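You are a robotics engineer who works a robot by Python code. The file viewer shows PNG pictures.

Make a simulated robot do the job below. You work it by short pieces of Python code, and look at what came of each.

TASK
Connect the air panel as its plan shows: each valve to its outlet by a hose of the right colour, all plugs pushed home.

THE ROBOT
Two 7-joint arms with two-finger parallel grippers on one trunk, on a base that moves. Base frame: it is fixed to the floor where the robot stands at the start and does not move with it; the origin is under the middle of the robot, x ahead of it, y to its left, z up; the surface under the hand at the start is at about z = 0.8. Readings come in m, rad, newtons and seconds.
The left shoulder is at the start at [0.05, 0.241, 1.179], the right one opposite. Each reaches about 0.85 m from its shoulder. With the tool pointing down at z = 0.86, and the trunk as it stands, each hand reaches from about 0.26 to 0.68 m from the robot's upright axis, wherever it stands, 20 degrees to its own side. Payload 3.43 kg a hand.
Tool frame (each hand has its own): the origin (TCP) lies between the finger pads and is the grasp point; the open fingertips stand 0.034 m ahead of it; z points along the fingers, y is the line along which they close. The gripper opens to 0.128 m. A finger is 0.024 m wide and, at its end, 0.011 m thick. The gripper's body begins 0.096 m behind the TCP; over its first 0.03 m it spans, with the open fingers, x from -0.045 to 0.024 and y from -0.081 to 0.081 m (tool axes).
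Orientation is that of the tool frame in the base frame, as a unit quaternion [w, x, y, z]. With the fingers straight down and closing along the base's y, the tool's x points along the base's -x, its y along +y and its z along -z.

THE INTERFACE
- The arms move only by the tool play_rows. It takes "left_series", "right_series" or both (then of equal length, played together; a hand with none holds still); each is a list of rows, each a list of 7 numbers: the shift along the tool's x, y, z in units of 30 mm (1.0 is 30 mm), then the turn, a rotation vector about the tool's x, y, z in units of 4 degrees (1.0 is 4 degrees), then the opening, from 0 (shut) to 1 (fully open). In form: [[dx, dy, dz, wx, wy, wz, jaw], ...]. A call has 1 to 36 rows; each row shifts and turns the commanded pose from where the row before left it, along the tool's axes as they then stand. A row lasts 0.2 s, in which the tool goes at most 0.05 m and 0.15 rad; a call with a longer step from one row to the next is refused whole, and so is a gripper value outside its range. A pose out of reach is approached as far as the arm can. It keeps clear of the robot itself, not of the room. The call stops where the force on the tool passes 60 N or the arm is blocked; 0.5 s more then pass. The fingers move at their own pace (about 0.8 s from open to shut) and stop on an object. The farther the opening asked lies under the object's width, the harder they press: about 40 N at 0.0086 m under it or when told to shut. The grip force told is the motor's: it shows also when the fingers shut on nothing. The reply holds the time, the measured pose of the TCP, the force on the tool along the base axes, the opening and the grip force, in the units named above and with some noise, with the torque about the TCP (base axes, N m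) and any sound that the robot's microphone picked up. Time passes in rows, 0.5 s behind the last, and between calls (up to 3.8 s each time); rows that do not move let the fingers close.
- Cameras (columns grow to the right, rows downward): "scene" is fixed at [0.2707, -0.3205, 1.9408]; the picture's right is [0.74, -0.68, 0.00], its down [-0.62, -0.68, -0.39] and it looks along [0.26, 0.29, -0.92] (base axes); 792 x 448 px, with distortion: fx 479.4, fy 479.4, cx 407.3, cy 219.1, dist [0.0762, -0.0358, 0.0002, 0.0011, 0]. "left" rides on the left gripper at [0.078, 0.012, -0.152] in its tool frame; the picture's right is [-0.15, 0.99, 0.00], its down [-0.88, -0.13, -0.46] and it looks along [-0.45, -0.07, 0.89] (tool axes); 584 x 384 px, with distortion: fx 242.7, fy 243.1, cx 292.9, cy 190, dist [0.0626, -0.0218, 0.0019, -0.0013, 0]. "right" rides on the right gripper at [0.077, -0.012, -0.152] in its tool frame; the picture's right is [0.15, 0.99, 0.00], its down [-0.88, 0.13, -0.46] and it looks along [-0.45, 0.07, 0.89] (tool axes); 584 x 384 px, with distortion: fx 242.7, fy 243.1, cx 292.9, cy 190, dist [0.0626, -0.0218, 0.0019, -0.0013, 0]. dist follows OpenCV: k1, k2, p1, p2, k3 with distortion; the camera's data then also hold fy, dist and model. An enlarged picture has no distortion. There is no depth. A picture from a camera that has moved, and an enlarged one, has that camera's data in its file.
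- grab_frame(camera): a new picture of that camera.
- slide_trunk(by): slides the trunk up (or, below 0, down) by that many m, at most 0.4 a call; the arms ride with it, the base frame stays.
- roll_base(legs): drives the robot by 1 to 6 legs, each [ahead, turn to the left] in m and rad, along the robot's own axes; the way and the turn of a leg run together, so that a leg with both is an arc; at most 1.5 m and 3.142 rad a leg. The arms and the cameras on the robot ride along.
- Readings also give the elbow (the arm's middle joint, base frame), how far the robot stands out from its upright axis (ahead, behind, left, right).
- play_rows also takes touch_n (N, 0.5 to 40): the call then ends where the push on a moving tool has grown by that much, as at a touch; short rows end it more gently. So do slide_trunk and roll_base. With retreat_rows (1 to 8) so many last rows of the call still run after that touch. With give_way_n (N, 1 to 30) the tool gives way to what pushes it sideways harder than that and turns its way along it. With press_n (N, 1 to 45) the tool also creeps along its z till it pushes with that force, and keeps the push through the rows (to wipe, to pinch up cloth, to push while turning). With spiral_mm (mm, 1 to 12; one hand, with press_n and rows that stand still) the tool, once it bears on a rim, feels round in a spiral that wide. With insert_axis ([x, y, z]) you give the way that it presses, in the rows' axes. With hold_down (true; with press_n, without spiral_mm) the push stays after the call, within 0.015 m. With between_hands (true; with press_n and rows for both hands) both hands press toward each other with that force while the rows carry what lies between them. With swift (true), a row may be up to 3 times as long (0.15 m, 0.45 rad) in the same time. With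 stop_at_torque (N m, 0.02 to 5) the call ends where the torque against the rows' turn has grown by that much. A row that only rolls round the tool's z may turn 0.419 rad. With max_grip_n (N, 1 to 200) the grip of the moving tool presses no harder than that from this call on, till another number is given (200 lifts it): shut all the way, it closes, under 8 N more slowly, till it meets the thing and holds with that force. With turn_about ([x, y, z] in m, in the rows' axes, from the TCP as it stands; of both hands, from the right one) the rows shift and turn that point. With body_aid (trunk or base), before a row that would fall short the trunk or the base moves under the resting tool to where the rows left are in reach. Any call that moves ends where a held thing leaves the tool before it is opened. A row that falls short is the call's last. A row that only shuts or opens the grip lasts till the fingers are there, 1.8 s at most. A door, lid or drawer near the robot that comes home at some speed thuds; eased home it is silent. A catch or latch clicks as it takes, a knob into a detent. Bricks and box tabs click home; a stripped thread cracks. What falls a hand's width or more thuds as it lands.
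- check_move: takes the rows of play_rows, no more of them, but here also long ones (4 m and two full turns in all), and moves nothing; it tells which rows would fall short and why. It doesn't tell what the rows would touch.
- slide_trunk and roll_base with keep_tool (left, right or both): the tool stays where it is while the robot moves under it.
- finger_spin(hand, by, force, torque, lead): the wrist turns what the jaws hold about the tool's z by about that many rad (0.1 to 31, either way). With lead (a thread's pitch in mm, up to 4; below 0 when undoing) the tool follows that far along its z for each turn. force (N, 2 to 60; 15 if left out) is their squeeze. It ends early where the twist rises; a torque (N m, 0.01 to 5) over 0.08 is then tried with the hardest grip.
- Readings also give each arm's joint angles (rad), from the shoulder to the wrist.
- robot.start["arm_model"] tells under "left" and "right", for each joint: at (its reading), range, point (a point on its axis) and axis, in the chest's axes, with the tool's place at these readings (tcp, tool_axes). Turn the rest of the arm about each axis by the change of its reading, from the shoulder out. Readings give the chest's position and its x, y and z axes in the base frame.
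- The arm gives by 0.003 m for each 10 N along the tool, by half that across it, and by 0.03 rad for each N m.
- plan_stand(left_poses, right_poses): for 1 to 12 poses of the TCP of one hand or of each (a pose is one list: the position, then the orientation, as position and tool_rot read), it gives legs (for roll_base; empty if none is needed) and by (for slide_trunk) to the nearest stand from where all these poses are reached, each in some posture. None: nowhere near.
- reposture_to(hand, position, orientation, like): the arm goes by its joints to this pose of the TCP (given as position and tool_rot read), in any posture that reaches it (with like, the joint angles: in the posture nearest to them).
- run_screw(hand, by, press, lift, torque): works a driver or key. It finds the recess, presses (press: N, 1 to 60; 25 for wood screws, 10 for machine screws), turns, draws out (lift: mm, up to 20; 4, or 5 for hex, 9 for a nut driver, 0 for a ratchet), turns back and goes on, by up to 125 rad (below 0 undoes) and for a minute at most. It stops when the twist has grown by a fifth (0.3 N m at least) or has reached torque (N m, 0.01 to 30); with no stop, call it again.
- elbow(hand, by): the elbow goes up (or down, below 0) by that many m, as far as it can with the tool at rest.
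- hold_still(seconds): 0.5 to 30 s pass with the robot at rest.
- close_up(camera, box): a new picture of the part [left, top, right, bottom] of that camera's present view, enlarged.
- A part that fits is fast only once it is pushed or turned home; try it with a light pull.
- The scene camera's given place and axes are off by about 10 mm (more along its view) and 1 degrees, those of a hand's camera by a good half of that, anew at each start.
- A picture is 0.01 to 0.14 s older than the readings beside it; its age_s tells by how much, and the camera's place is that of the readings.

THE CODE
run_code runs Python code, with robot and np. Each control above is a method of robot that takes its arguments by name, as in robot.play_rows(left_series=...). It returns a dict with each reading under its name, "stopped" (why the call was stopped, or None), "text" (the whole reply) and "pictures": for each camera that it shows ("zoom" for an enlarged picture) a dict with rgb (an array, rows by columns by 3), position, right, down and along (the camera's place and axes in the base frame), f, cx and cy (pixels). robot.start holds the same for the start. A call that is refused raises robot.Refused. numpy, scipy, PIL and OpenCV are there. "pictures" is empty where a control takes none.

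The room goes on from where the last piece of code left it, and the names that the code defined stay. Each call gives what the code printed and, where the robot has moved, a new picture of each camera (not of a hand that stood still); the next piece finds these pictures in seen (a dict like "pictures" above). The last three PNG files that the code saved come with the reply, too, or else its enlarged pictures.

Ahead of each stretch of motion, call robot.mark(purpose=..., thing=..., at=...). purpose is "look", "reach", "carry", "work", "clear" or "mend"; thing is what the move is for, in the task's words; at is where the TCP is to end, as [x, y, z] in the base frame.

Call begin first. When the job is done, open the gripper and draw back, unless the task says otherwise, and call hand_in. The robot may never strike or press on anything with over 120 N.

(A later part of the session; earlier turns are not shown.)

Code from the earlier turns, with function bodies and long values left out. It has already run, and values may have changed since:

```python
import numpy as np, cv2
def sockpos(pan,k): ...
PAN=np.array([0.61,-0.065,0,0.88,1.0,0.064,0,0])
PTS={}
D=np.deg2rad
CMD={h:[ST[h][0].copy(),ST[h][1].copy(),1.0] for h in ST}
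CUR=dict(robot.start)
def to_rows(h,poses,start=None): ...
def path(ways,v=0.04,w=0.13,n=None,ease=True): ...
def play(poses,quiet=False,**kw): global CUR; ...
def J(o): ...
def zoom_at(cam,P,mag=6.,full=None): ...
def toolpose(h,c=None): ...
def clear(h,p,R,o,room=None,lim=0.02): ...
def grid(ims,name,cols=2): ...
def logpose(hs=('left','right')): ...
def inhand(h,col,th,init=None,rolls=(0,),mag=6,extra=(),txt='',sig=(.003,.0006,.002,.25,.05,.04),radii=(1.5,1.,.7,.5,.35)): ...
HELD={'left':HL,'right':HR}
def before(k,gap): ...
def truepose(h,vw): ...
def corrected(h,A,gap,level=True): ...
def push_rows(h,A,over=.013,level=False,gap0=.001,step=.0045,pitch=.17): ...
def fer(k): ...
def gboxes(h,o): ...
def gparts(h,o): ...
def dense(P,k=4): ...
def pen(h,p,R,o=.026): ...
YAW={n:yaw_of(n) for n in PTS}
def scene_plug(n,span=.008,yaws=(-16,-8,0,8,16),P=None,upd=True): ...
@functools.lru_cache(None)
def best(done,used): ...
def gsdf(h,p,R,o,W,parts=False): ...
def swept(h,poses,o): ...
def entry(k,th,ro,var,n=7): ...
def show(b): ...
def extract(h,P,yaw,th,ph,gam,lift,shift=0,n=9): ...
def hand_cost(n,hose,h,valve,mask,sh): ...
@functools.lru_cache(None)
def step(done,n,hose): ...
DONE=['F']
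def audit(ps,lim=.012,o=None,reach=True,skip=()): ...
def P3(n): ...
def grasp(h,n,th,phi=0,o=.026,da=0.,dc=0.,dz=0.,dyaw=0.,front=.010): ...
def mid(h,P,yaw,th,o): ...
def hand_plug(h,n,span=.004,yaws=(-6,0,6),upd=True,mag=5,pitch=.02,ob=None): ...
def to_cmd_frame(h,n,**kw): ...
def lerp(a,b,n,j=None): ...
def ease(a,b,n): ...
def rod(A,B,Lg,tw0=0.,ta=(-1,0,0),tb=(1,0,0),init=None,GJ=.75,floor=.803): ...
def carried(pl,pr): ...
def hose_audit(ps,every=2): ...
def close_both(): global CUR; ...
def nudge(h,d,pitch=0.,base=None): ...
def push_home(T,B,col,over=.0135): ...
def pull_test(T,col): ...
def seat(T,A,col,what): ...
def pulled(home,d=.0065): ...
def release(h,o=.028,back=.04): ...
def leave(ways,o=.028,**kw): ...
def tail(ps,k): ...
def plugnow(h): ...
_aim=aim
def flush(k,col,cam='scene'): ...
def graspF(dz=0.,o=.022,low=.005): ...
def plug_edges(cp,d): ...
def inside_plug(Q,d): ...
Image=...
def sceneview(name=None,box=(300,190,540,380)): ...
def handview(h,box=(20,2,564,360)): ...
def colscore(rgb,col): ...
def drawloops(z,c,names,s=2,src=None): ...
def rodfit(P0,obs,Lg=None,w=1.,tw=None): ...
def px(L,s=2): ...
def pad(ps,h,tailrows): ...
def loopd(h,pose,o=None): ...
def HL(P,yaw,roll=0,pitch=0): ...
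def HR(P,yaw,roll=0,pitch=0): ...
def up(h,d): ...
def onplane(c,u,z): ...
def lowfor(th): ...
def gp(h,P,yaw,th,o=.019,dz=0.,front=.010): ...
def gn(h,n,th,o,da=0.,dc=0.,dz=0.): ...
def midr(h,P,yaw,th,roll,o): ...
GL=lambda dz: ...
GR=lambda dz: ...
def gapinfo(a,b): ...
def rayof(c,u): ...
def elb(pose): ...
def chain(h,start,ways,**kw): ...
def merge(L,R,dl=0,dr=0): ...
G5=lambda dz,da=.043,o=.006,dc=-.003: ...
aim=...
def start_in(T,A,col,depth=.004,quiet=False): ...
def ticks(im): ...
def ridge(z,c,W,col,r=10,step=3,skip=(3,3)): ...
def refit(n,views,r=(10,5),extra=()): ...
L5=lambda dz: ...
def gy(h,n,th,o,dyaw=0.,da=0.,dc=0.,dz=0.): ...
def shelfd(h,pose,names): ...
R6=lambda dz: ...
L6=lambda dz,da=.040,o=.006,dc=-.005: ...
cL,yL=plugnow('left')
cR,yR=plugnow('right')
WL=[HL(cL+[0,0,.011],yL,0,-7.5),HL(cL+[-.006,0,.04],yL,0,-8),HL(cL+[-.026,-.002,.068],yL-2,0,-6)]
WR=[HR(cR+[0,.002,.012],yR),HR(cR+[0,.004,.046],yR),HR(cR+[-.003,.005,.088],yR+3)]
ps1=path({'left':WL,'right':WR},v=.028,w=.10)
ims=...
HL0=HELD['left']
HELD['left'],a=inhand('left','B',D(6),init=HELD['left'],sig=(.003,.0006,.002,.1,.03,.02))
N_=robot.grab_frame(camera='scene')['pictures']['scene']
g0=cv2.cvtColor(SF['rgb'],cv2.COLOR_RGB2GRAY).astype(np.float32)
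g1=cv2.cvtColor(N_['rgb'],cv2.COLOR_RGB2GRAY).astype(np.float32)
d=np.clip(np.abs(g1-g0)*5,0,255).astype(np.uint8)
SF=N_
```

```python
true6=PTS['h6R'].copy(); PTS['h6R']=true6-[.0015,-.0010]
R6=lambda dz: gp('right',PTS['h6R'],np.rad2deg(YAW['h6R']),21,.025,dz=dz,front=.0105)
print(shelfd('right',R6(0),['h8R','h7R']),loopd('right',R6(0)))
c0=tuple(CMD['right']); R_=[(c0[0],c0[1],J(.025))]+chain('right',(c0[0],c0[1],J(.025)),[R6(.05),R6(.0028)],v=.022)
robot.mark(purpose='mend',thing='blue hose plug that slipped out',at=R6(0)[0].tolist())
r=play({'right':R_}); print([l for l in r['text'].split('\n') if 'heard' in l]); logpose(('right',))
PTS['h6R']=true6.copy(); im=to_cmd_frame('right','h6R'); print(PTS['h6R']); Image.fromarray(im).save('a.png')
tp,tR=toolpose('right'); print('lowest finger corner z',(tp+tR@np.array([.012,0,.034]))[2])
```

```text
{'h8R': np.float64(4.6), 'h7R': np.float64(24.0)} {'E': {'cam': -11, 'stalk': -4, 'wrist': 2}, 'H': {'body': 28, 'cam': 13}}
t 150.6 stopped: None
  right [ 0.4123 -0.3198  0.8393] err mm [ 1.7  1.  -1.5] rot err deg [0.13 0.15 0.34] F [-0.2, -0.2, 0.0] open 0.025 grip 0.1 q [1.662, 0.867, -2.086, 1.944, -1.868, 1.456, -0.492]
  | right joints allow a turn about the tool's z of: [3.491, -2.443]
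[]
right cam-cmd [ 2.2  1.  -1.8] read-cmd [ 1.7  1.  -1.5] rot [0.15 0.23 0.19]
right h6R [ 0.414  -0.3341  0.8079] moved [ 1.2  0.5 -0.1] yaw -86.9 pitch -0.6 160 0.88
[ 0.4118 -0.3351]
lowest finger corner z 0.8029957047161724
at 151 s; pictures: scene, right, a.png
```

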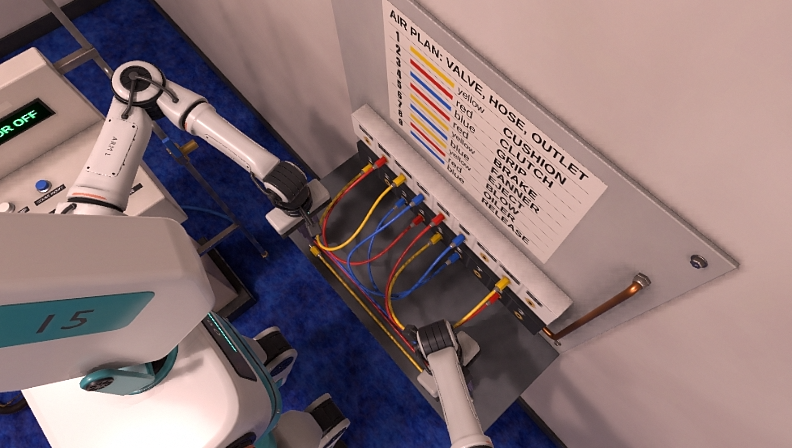

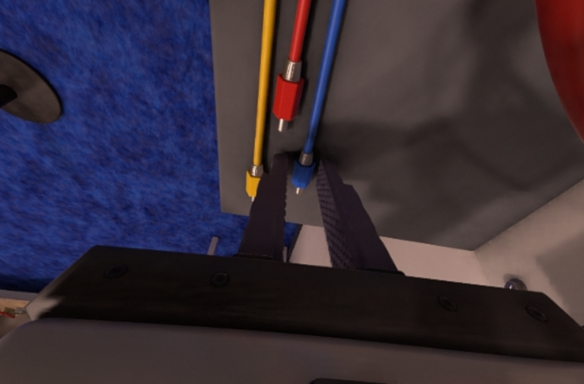

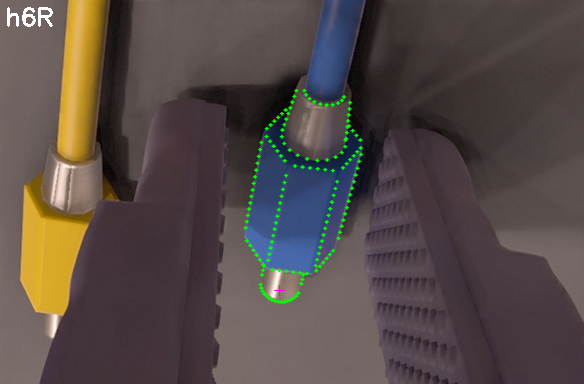

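```python
g=R6(.0012); robot.mark(purpose='mend',thing='blue hose plug that slipped out',at=g[0].tolist())
r=play({'right':[g,(g[0],g[1],0),(g[0],g[1],0)]})
HELD['right'],b=inhand('right','B',D(21),rolls=(0,)); Image.fromarray(b).save('a.png')
cL,yL=plugnow('left'); cR,yR=plugnow('right'); print(cL,yL,cR,yR,np.linalg.norm(cL-cR))
WL=[HL((.372,.150,.877),88,0,-4),HL((.358,.143,.88),84,0,-2),HL((.347,.136,.884),80,0,0)]
WR=[HR(cR+[0,.002,.014],yR),HR(cR+[0,.004,.046],yR),HR(cR+[-.006,.005,.085],yR+4)]
ps1=path({'left':WL,'right':WR},v=.028,w=.10)
for i in range(len(ps1['left'])):
    c=[ps1[h][i][0]+ps1[h][i][1]@HELD[h][0] for h in('left','right')]; print(i,round(np.linalg.norm(c[0]-c[1]),4),elb(ps1['left'][i]),loopd('left',ps1['left'][i]),loopd('right',ps1['right'][i]))
hose_audit(ps1,1)
```

```text
t 151.6 stopped: None
  right [ 0.414  -0.3208  0.8377] err mm [ 2.9  1.5 -1.5] rot err deg [0.13 0.15 0.31] F [-1.0, 0.5, -0.1] open 0.0142 grip 39.9 q [1.66, 0.867, -2.086, 1.937, -1.869, 1.452, -0.499]
  | right joints allow a turn about the tool's z of: [3.491, -2.443]
right plug in tool [-1.7 -0.6 33.1] vs plan (a,side,up) [ 0.1 -0.6  0.8] yaw -0.1 pitch -0.3 roll -1.7 110 0.81
[0.3828 0.1558 0.8743] 90.97659477015321 [ 0.4112 -0.3357  0.809 ] -86.98915695478792 0.4966288090923297
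0 0.4898 51 {'D': {'f3': 14, 'body': 12}, 'A': {'f1': -4, 'f3': 0}} {'E': {'cam': -16, 'stalk': -3, 'wrist': 5}, 'H': {'body': 31, 'cam': 23}}
1 0.4819 59 {'D': {'f1': 30, 'f3': 14, 'body': 20}, 'A': {'f1': 2, 'f3': -1}} {'E': {'body': 18, 'cam': -3, 'stalk': 6, 'wrist': 9}}
2 0.4765 68 {'D': {'f1': 28, 'f3': 17, 'body': 26}, 'A': {'f1': 8, 'f3': 2}} {'E': {'body': 5, 'cam': 16, 'stalk': 25, 'wrist': 15}}
3 0.472 76 {'D': {'f1': 28, 'f3': 20, 'body': 32}, 'A': {'f1': 13, 'f3': 7}} {'E': {'body': 10, 'wrist': 24}}
4 0.4705 80 {'D': {'f1': 29, 'f3': 20}, 'A': {'f1': 15, 'f3': 9}} {'E': {'body': 13, 'wrist': 30}}
0 span 0.448 low [ 0.396 -0.169  0.806] mid [ 0.386 -0.087  0.814] minx 0.373 {'C': 0.067, 'E': 0.113, 'F': 0.098, 'H': 0.111, 'D': 0.042, 'A': 0.042}
1 span 0.44 low [ 0.382 -0.13   0.807] mid [ 0.374 -0.09   0.81 ] minx 0.358 {'C': 0.08, 'E': 0.123, 'F': 0.104, 'H': 0.098, 'D': 0.047, 'A': 0.046}
2 span 0.434 low [ 0.369 -0.114  0.813] mid [ 0.364 -0.094  0.814] minx 0.346 {'C': 0.088, 'E': 0.124, 'F': 0.106, 'H': 0.082, 'D': 0.052, 'A': 0.051}
3 span 0.43 low [ 0.351 -0.099  0.822] mid [ 0.351 -0.099  0.822] minx 0.335 {'C': 0.095, 'E': 0.115, 'F': 0.108, 'H': 0.069, 'D': 0.057, 'A': 0.054}
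4 span 0.428 low [ 0.345 -0.102  0.826] mid [ 0.345 -0.102  0.826] minx 0.33 {'C': 0.097, 'E': 0.108, 'F': 0.108, 'H': 0.065, 'D': 0.059, 'A': 0.056}
at 152 s; pictures: scene, right, a.png
```

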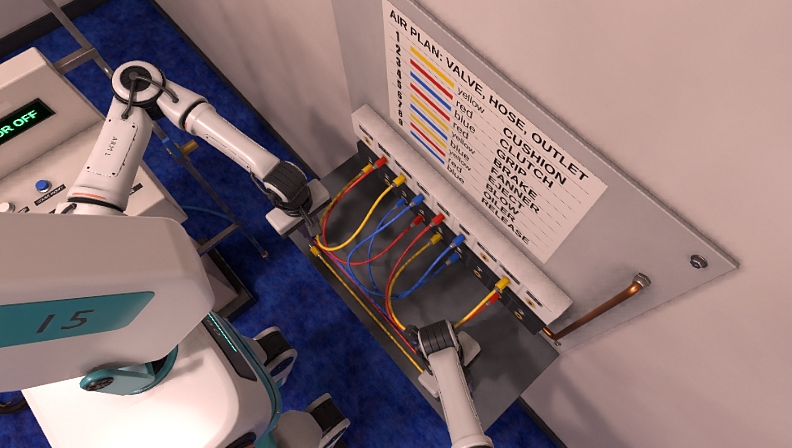

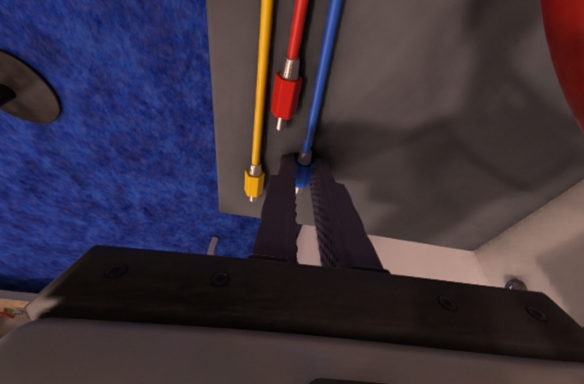

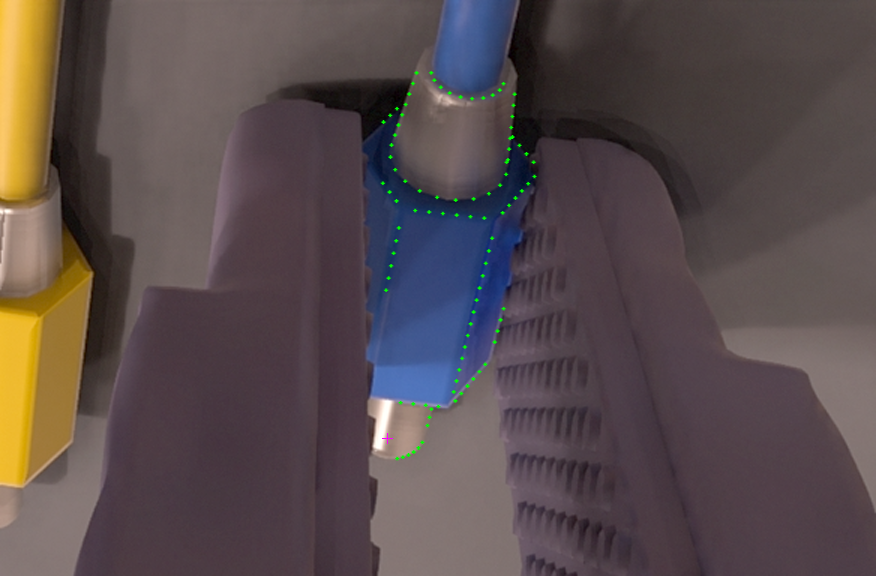

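```python
WL=[HL((.380,.153,.876),90,0,-5),HL((.368,.154,.88),87,0,-3),HL((.35,.152,.886),83,0,0)]
ps1=path({'left':WL,'right':WR},v=.026,w=.10)
print([(round(np.linalg.norm(ps1['left'][i][0]+ps1['left'][i][1]@HELD['left'][0]-ps1['right'][i][0]-ps1['right'][i][1]@HELD['right'][0]),4),elb(ps1['left'][i])) for i in range(len(ps1['left']))])
robot.mark(purpose='carry',thing='blue hose to valve 9 and RELEASE',at=HR(before('V9',.009),0,8)[0].tolist())
r=play(ps1); print([l for l in r['text'].split('\n') if 'heard' in l],r['left_elbow'])
if r['right_opening']>.01:
    HELD['right'],b=inhand('right','B',D(21),init=HELD['right']); HELD['left'],a=inhand('left','B',D(6),init=HL0,sig=(.003,.0006,.002,.1,.03,.02)); grid([a,b],'a.png',2)
zs,cs=sceneview(box=(270,160,530,410)); Image.fromarray(drawloops(zs,cs,DONE,1.5)).save('b.png')
```

```text
[(np.float64(0.4912), 47), (np.float64(0.4886), 49), (np.float64(0.488), 53), (np.float64(0.4866), 60), (np.float64(0.486), 63)]
t 153.0 stopped: None
  left [0.3488 0.1474 0.9188] err mm [-0.6  1.1  1.4] rot err deg [ 0.21 -0.36 -0.17] F [-0.5, 0.3, -0.3] open 0.0143 grip 39.8 q [1.778, 0.663, -1.873, 2.183, -1.557, 1.417, -0.206]
  right [ 0.4048 -0.318   0.9238] err mm [ 0.7 -0.8 -0.3] rot err deg [-0.06 -0.1   0.23] F [-0.3, -0.2, 0.3] open 0.0142 grip 40.0 q [1.864, 0.932, -2.033, 2.072, -1.733, 1.6, -0.581]
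  | left joints allow a turn about the tool's z of: [2.793, -3.142]
  | right joints allow a turn about the tool's z of: [3.491, -2.443]
[] [0.3018, 0.4169, 1.2265]
right plug in tool [-2.2 -0.4 34.6] vs plan (a,side,up) [ 1.1 -0.4 -0.5] yaw 0.1 pitch -0.5 roll 0.1 100 0.83
left plug in tool [-2.5  0.1 30.4] vs plan (a,side,up) [0.2 0.1 0.1] yaw 0.4 pitch 0.7 roll -0.1 128 0.91
at 153 s; pictures: scene, right, left, a.png, b.png
```

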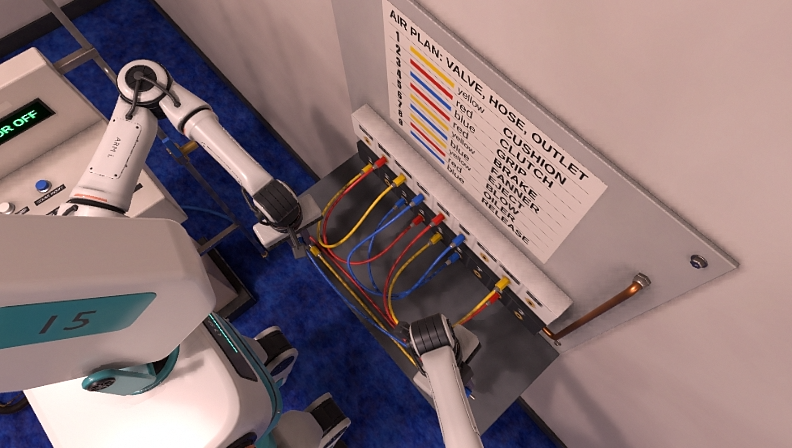

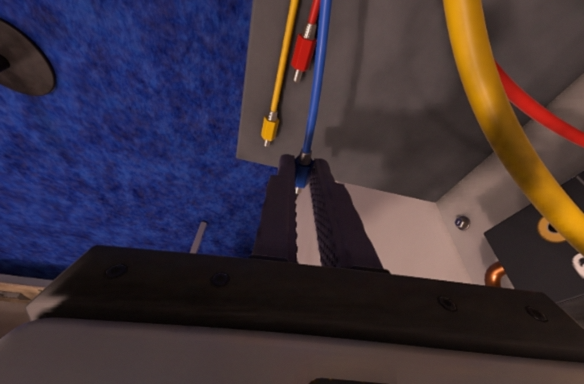

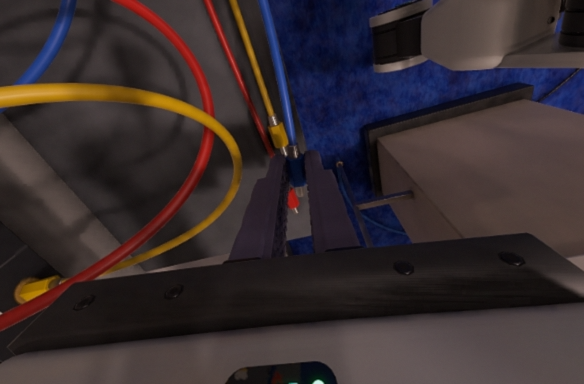

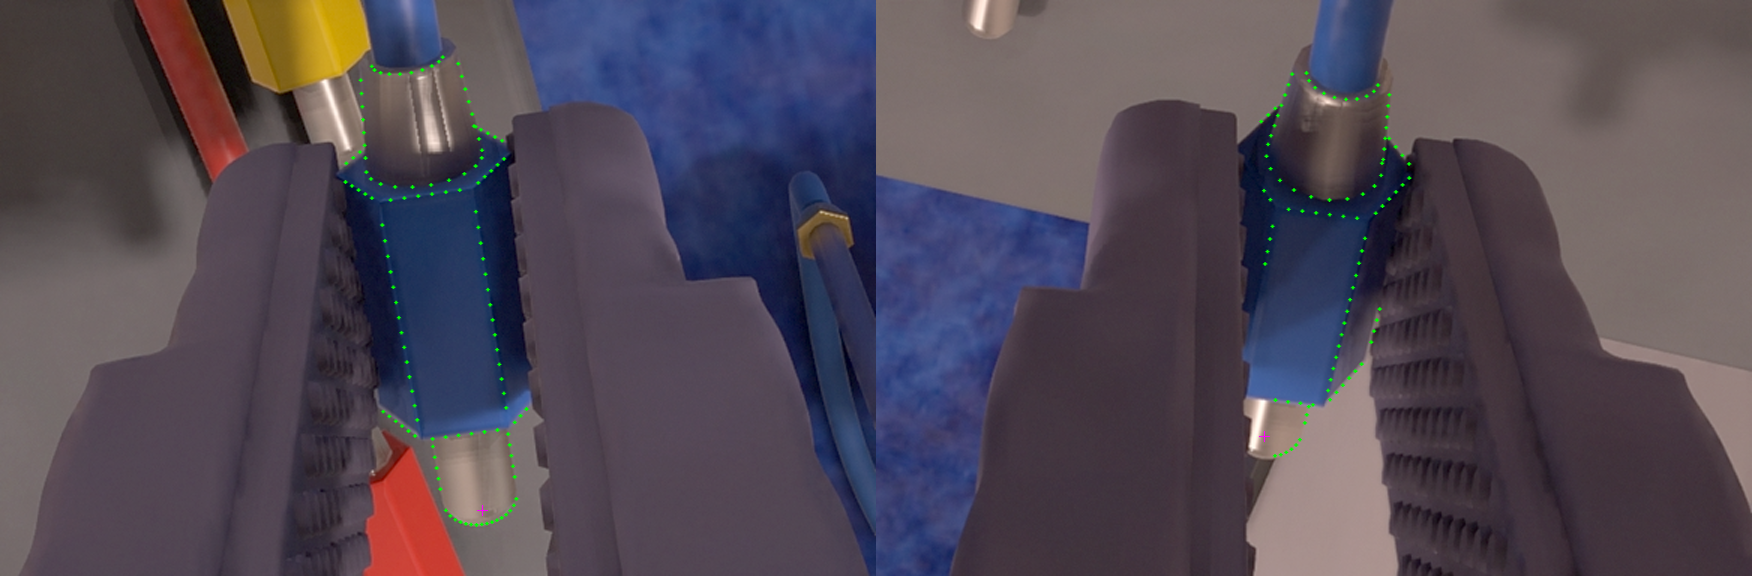

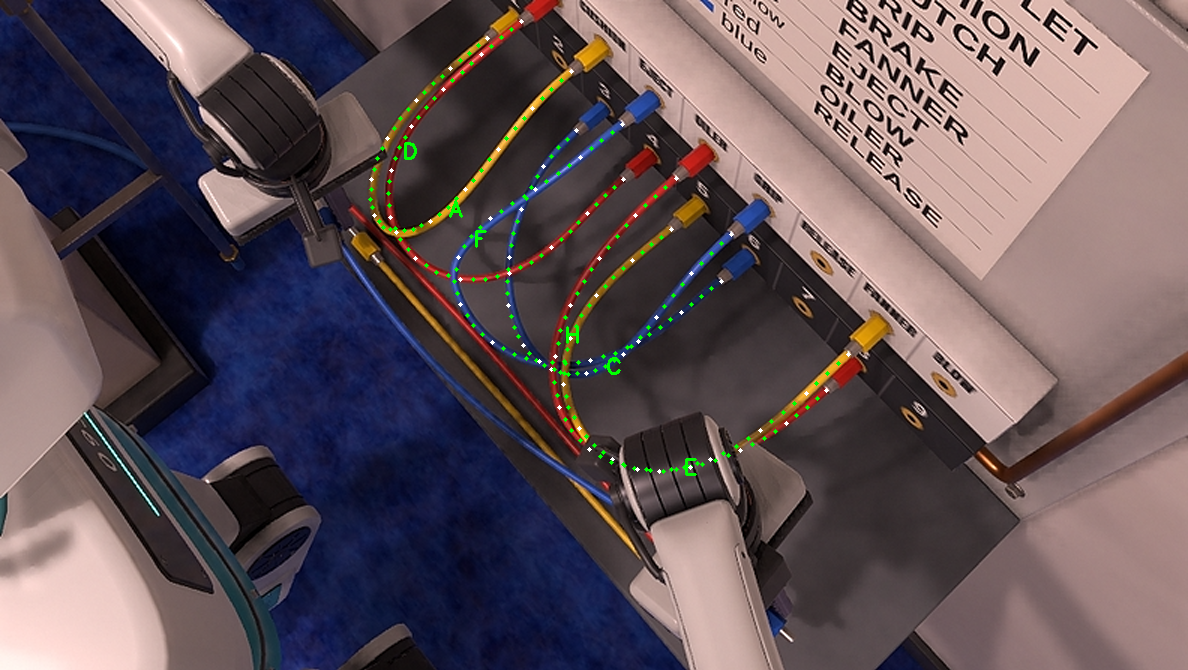

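```python
HELD['right']=(np.array([-.0019,-.0005,.0337]),HELD['right'][1])
WL2=[HL((.338,.125,.915),64),HL((.34,.075,.985),42),HL((.36,-.005,1.052),22,-4),HL((.405,-.09,1.072),8,-13),HL((.46,-.155,1.066),2,-24),HL((.52,-.176,1.044),0,-30),HL(before('O7',.009),0,-30)]
WR2=[HR((.398,-.335,.905),-68),HR((.398,-.338,.915),-50),HR((.412,-.334,.925),-32,3),HR((.445,-.322,.932),-15,7),HR((.49,-.307,.932),-4,10),HR((.53,-.30,.928),0,10),HR(before('V9',.009),0,10)]
ps2=path({'left':WL2,'right':WR2},v=.04,w=.13); audit(ps2)
info=[(i,elb(ps2['left'][i]),gapinfo(ps2['left'][i],ps2['right'][i])[0],loopd('left',ps2['left'][i]),loopd('right',ps2['right'][i])) for i in range(len(ps2['left']))]
for x in info: print(*x)
hose_audit(ps2,3)
for h,g in(('left',HL(before('O7',-.0265),0,-30)),('right',HR(before('V9',-.0265),0,10))):
    print(h,robot.check_move(**{h+'_series':to_rows(h,ps2[h]+[g])})['text'])
g=HL(before('O7',-.013),0,-30); print(clear('left',g[0],g[1],.015,lim=.03),loopd('left',g)); g=HR(before('V9',-.013),0,10); print(clear('right',g[0],g[1],.015,lim=.03),loopd('right',g))
```

```text
left 17 rows; room {} loops {}
right 17 rows; room {} loops {}
hand gap 0.068 at 15
every row is in reach
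0 68 (203, 'cam', 'cam') {'D': {'f3': 28}, 'A': {'f1': 19, 'f3': 14}} {'E': {'body': 14}}
1 77 (202, 'cam', 'cam') {'D': {'f3': 30}, 'A': {'f1': 23, 'f3': 21}} {'E': {'body': 17}}
2 89 (201, 'cam', 'cam') {'A': {'f1': 22, 'f3': 27}} {'E': {'body': 21}}
3 102 (203, 'cam', 'cam') {'D': {'f1': 28}, 'A': {'f1': 17}} {'E': {'body': 26}}
4 116 (207, 'cam', 'cam') {'D': {'f1': 29}, 'A': {'f1': 19}} {}
5 130 (209, 'body', 'wrist') {'A': {'f1': 30}} {}
6 147 (194, 'body', 'wrist') {} {}
7 164 (181, 'body', 'wrist') {} {}
8 183 (168, 'body', 'wrist') {} {}
9 200 (158, 'body', 'wrist') {} {}
10 217 (149, 'body', 'wrist') {} {}
11 232 (133, 'finger', 'body') {} {}
12 245 (104, 'finger', 'body') {} {}
13 255 (83, 'finger', 'body') {} {}
14 264 (69, 'finger', 'body') {} {}
15 286 (66, 'finger', 'body') {'C': {'f1': 32, 'f3': 31}} {'E': {'body': 31}}
16 298 (66, 'finger', 'body') {'C': {'f1': 30, 'f3': 27}} {'E': {'body': 27}}
0 span 0.441 low [ 0.344 -0.096  0.849] mid [ 0.344 -0.096  0.849] minx 0.331 {'C': 0.086, 'E': 0.095, 'F': 0.093, 'H': 0.061, 'D': 0.057, 'A': 0.052}
3 span 0.418 low [ 0.296 -0.135  0.875] mid [ 0.29  -0.115  0.876] minx 0.281 {'C': 0.123, 'E': 0.105, 'F': 0.102, 'H': 0.085, 'D': 0.057, 'A': 0.051}
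6 span 0.382 low [ 0.29  -0.213  0.907] mid [ 0.256 -0.139  0.92 ] minx 0.249 {'C': 0.152, 'E': 0.118, 'F': 0.078, 'H': 0.109, 'D': 0.106, 'A': 0.081}
9 span 0.315 low [ 0.312 -0.27   0.922] mid [ 0.243 -0.175  0.95 ] minx 0.24 {'C': 0.143, 'E': 0.122, 'F': 0.106, 'H': 0.106, 'D': 0.184, 'A': 0.137}
12 span 0.221 low [ 0.332 -0.283  0.919] mid [ 0.271 -0.212  0.952] minx 0.27 {'C': 0.082, 'E': 0.102, 'F': 0.159, 'H': 0.086, 'D': 0.218, 'A': 0.204}
15 span 0.165 low [ 0.382 -0.278  0.906] mid [ 0.344 -0.216  0.936] minx 0.344 {'C': 0.055, 'E': 0.024, 'F': 0.12, 'H': 0.054, 'D': 0.206, 'A': 0.224}
left every row is in reach
right every row is in reach
{'finger-oblock': 2.6, 'lump-wall': 14.9, 'wrist-wall': 24.5} {'C': {'f1': 31, 'f3': 26}}
{'finger-vblock': 3.1, 'finger-oblock': 29.5, 'lump-oblock': 15.3} {'E': {'body': 22}}
at 153 s; pictures: scene
```

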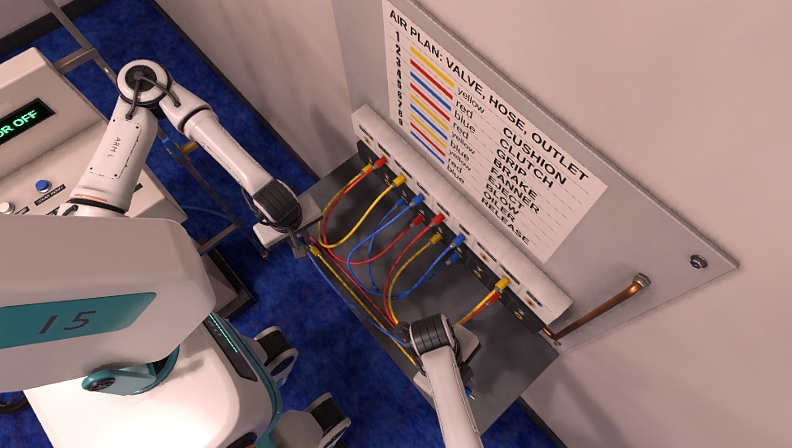

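```python
WR2=[HR((.398,-.335,.905),-68),HR((.398,-.338,.915),-50),HR((.415,-.334,.925),-32,4),HR((.45,-.322,.932),-15,10),HR((.492,-.307,.932),-4,15),HR((.53,-.30,.928),0,15),HR(before('V9',.009),0,15)]
ps2=path({'left':WL2,'right':WR2},v=.038,w=.125); audit(ps2)
r=play(ps2); print([l for l in r['text'].split('\n') if 'heard' in l])
if not r['stopped']:
    AL=aim('left','O7','B'); AR=aim('right','V9','B'); grid(AL['ims']+AR['ims'],'a.png')
zs,cs=sceneview(box=(290,170,560,420)); Image.fromarray(drawloops(zs,cs,DONE,1.5)).save('b.png')
```

```text
left 17 rows; room {} loops {}
right 17 rows; room {} loops {}
hand gap 0.081 at 15
every row is in reach
t 156.9 stopped: None
  left [ 0.547  -0.1643  1.0615] err mm [-2.7 -0.4 -0.1] rot err deg [ 0.09 -0.2  -0.18] F [1.0, 0.8, -0.1] open 0.0143 grip 39.8 q [1.658, -0.084, -1.403, 0.939, -1.408, 1.253, -2.112]
  right [ 0.5421 -0.3062  0.9551] err mm [ 1.4 -0.1 -0.4] rot err deg [ 0.21 -0.17  0.07] F [-0.2, 0.1, 0.4] open 0.0142 grip 39.6 q [1.866, 1.115, -1.993, 1.745, -1.478, 0.937, -2.492]
  | left joints allow a turn about the tool's z of: [0.873, -5.236]
  | right joints allow a turn about the tool's z of: [5.585, -0.524]
[]
left O7 rings 3 0.51 true-cmd [-2.6 -0.9 -0.3] | tip-socket hand [-12.2  -0.4   0.4] both [-12.2  -0.4   0.4] axis deg [-0.3 -0.4] inl 0.83 0.83 moved in hand [-0.6  0.6  0.8]
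   (hand camera only) [-12.2  -0.4   0.4]
right V9 rings 1 0.1 true-cmd [-0.3  0.9  0.3] | tip-socket hand [-8.8  0.9  0. ] both [-9.   1.3 -0.1] axis deg [ 0.2 -0. ] inl 0.83 0.86 moved in hand [ 0.2  0.3 -0.5]
at 157 s; pictures: scene, right, left, a.png, b.png
```

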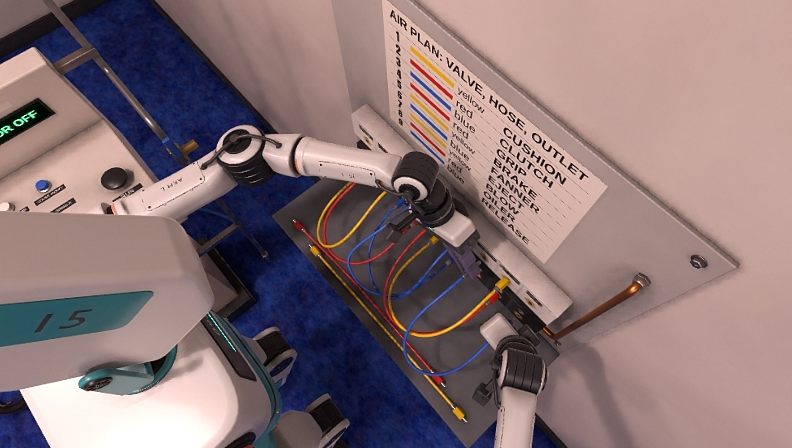

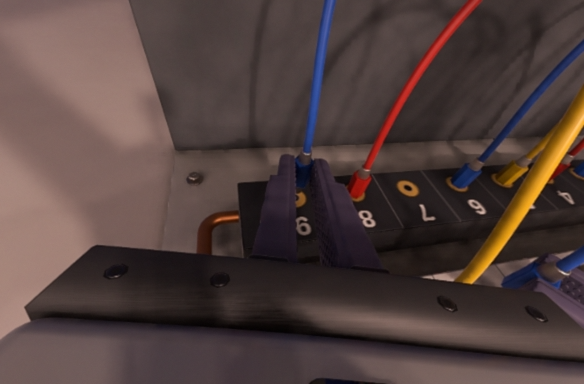

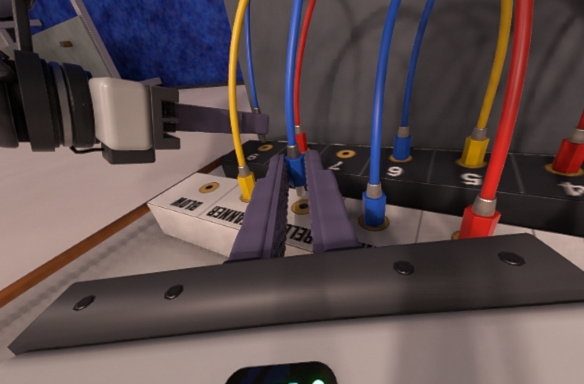

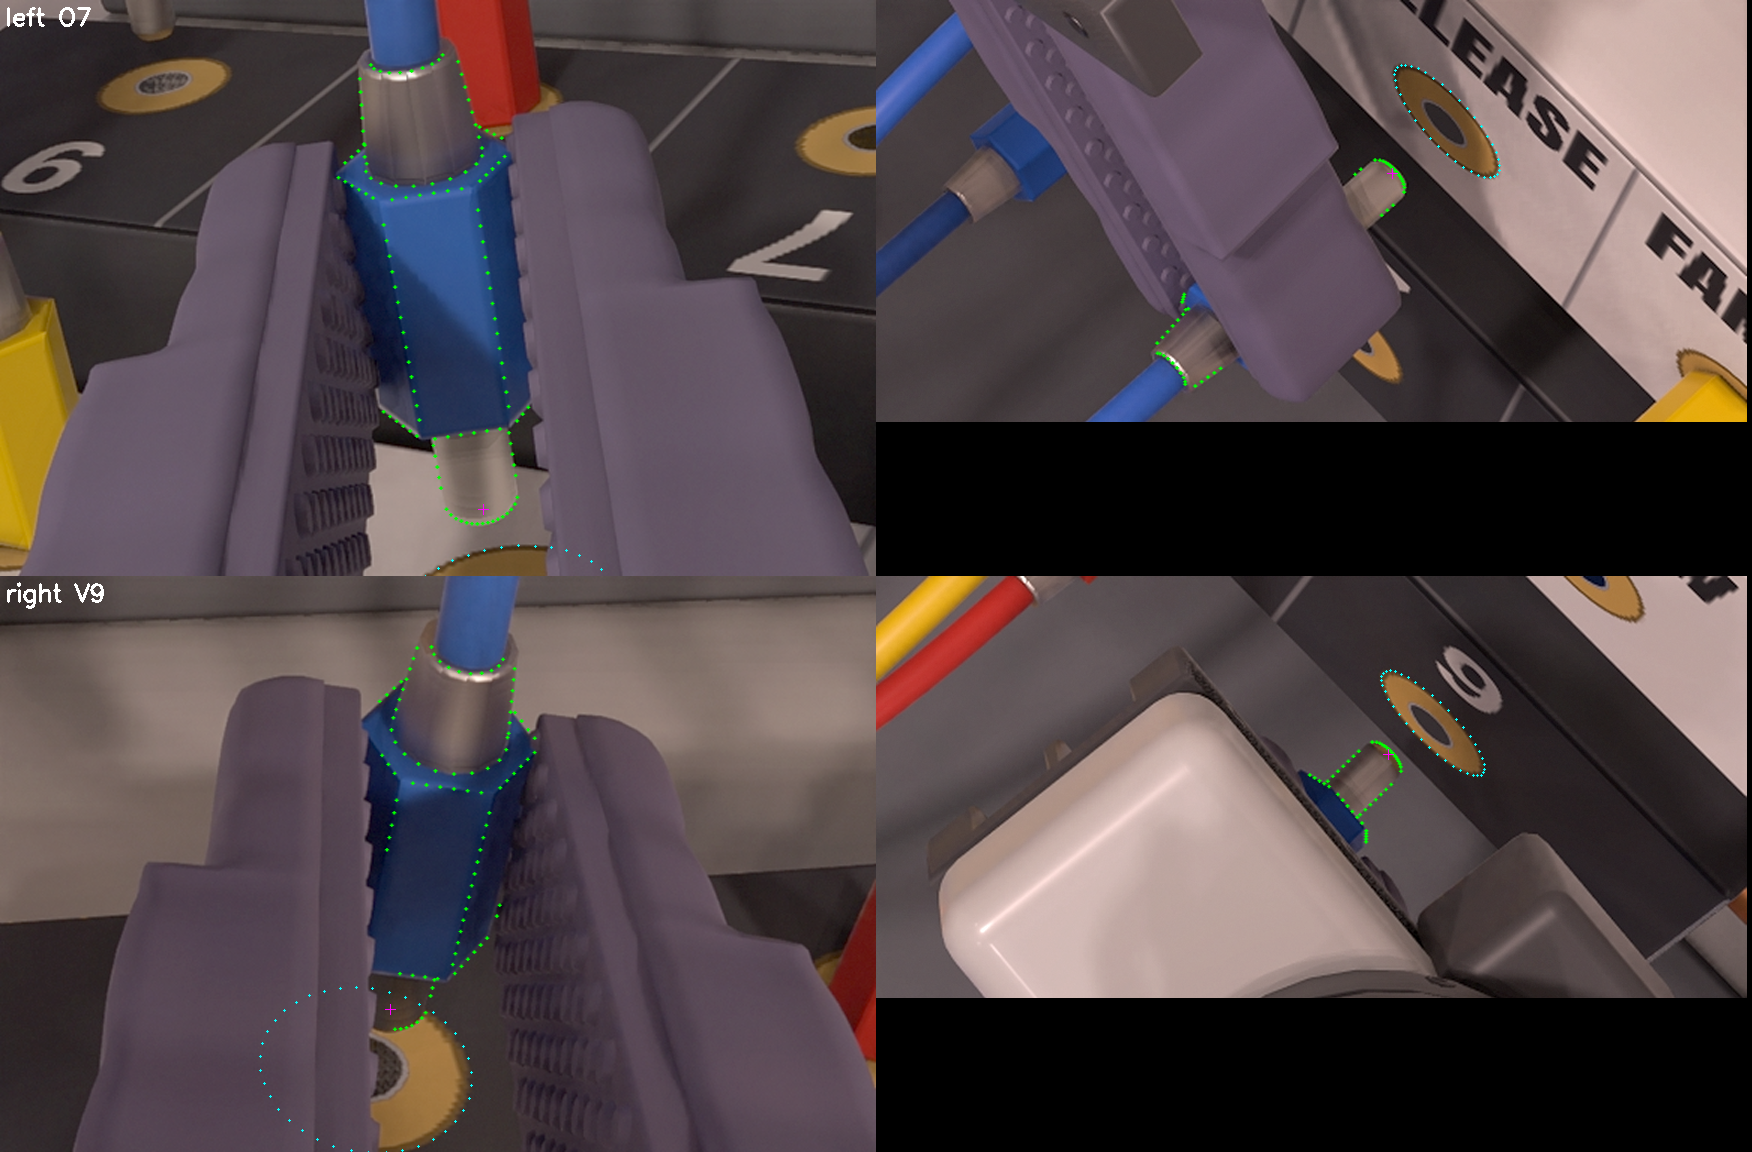

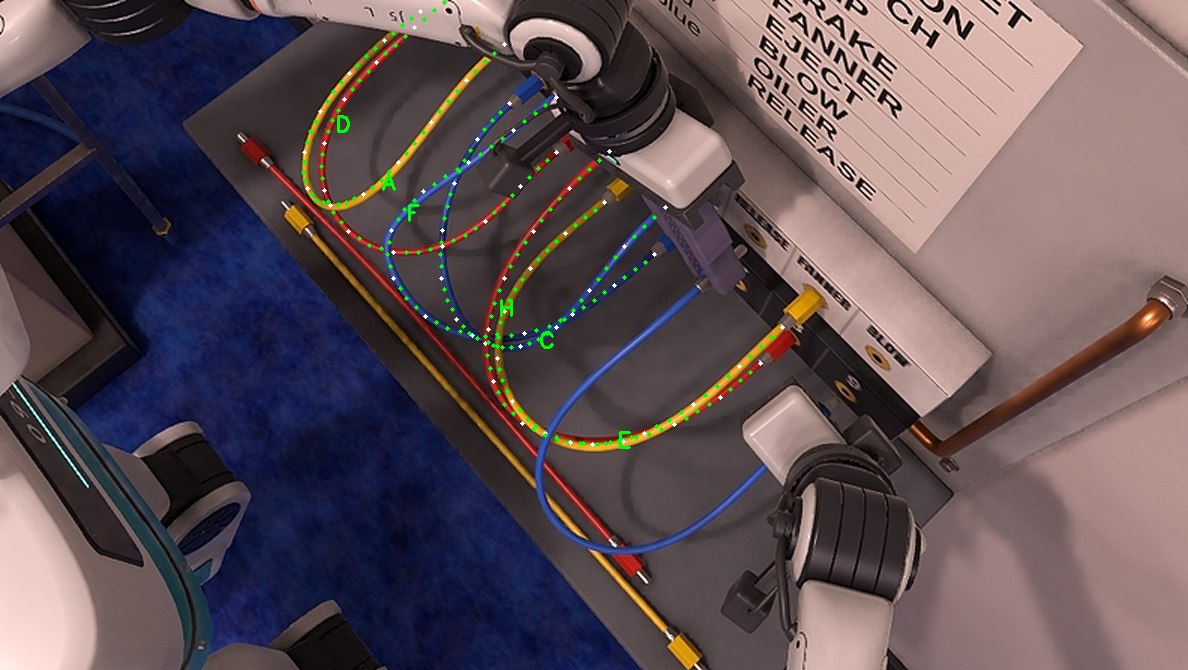

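```python
ims=[]
SF=robot.grab_frame(camera='scene')['pictures']['scene']
for cam,k in(('left','V9'),('left','V7'),('left','O9'),('scene','V9'),('scene','O9'),('scene','O7'),('right','V9'),('right','V7'),('scene','V2')):
    z=zoom_at(cam,sockpos(PAN,k),14 if cam!='scene' else 24,SF if cam=='scene' else None)
    im=cv2.resize((255*(z['rgb']/255.)**.7).astype(np.uint8),(520,330)); cv2.putText(im,cam+' '+k,(5,20),0,.7,(255,255,255),2); ims.append(im)
grid(ims,'h1.png',3)
A2=_aim('left','O7','B',True)
```

```text
left O7 rings 3 0.49 true-cmd [-2.5 -0.9 -0.4] | tip-socket hand [-12.1  -0.4   0.3] both [-11.9  -0.5   0.2] axis deg [-0.2  0.1] inl 0.85 0.87 moved in hand [-0.4  0.4  0.6]
at 157 s; pictures: h1.png
```

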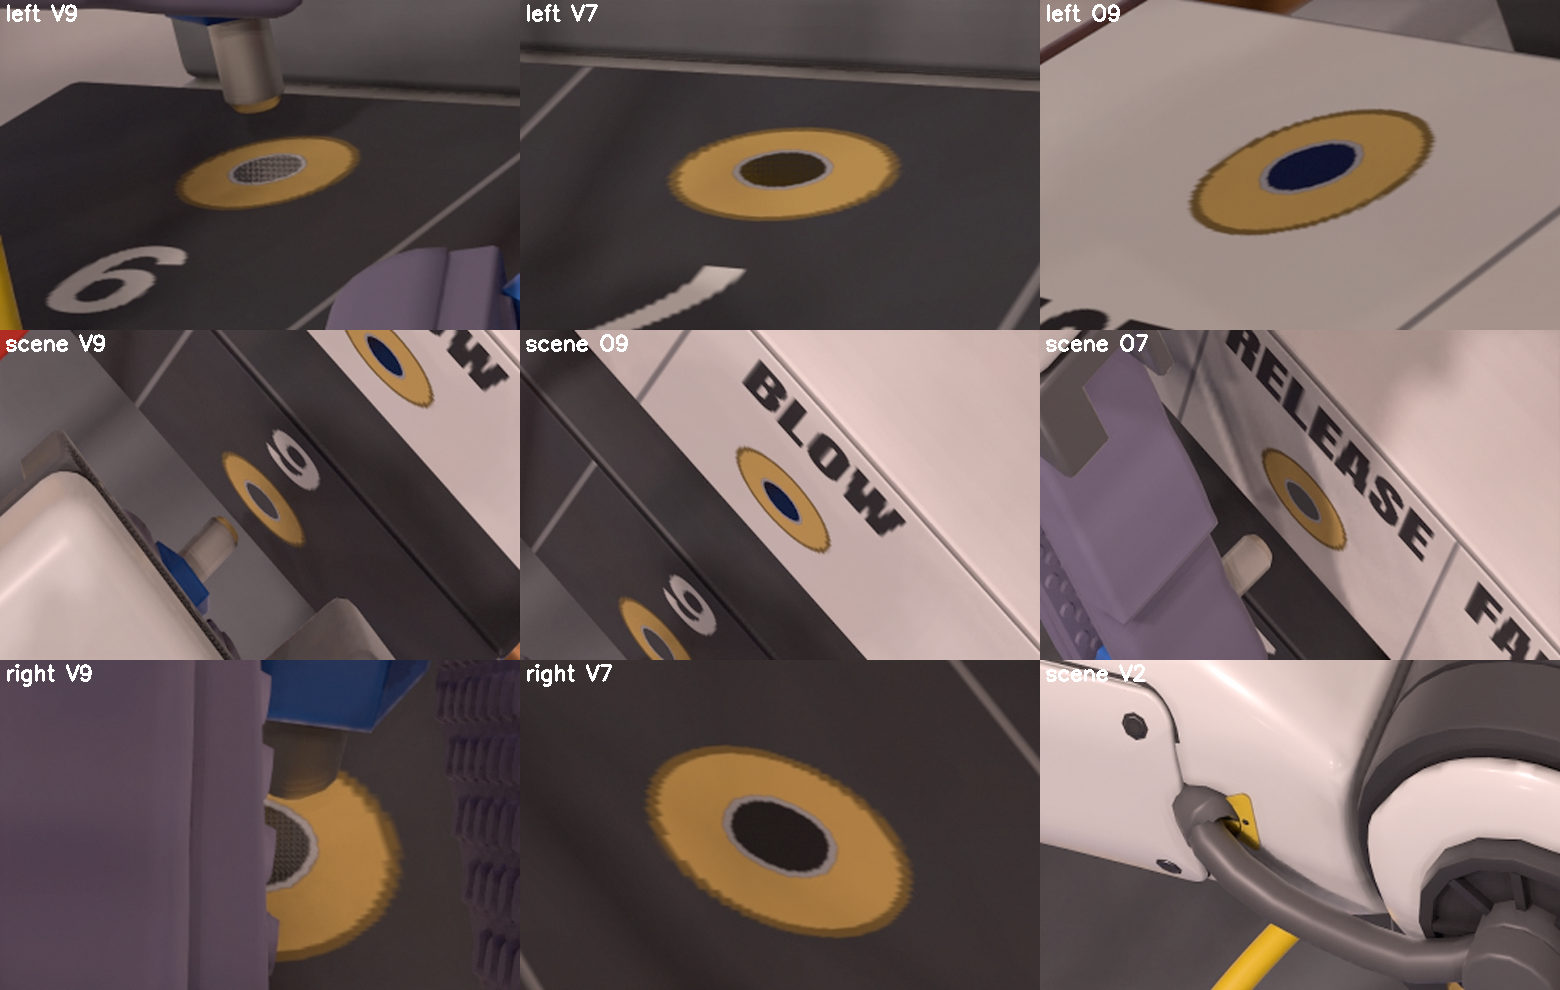

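```python
AR['e'][1]-=.0002
ok,B=seat({'left':'O7','right':'V9'},{'left':A2,'right':AR},'B','blue hose valve 9 to RELEASE')
```

```text
t 159.0 stopped: None
  left [ 0.5624 -0.164   1.062 ] err mm [-3.7 -0.7  0.6] rot err deg [ 0.2  -0.06 -0.09] F [-2.8, 1.4, -0.5] open 0.0143 grip 40.3 q [1.662, -0.131, -1.393, 0.815, -1.395, 1.276, -2.189]
  right [ 0.5541 -0.3067  0.954 ] err mm [-0.1  0.5 -1.6] rot err deg [ 0.19 -0.07  0.2 ] F [-3.0, 0.1, 0.2] open 0.0142 grip 39.6 q [1.848, 1.082, -1.981, 1.686, -1.45, 0.937, -2.527]
  | left joints allow a turn about the tool's z of: [0.698, -5.236]
  | right joints allow a turn about the tool's z of: [5.585, -0.349]
left O7 rings 2 0.42 true-cmd [-4.4 -1.  -0. ] | tip-socket hand [ 1.3 -0.3 -0.5] both [ 1.3 -0.3 -0.5] axis deg [-2.4 -3.7] inl 0.69 0.69 moved in hand [-1.3  0.6  0.9]
   (hand camera only) [ 1.3 -0.3 -0.5]
right V9 rings 1 0.13 true-cmd [-1.1  1.3 -0.4] | tip-socket hand [ 3.7  0.4 -1.1] both [ 3.7  0.4 -1.1] axis deg [-0.3 -0.4] inl 0.85 0.85 moved in hand [ 0.2 -0.1 -0.2]
   (hand camera only) [ 3.1  0.2 -0.5]
RESULT {'left': 'O7', 'right': 'V9'} not entered
at 159 s; pictures: scene, right, left, a.png
```

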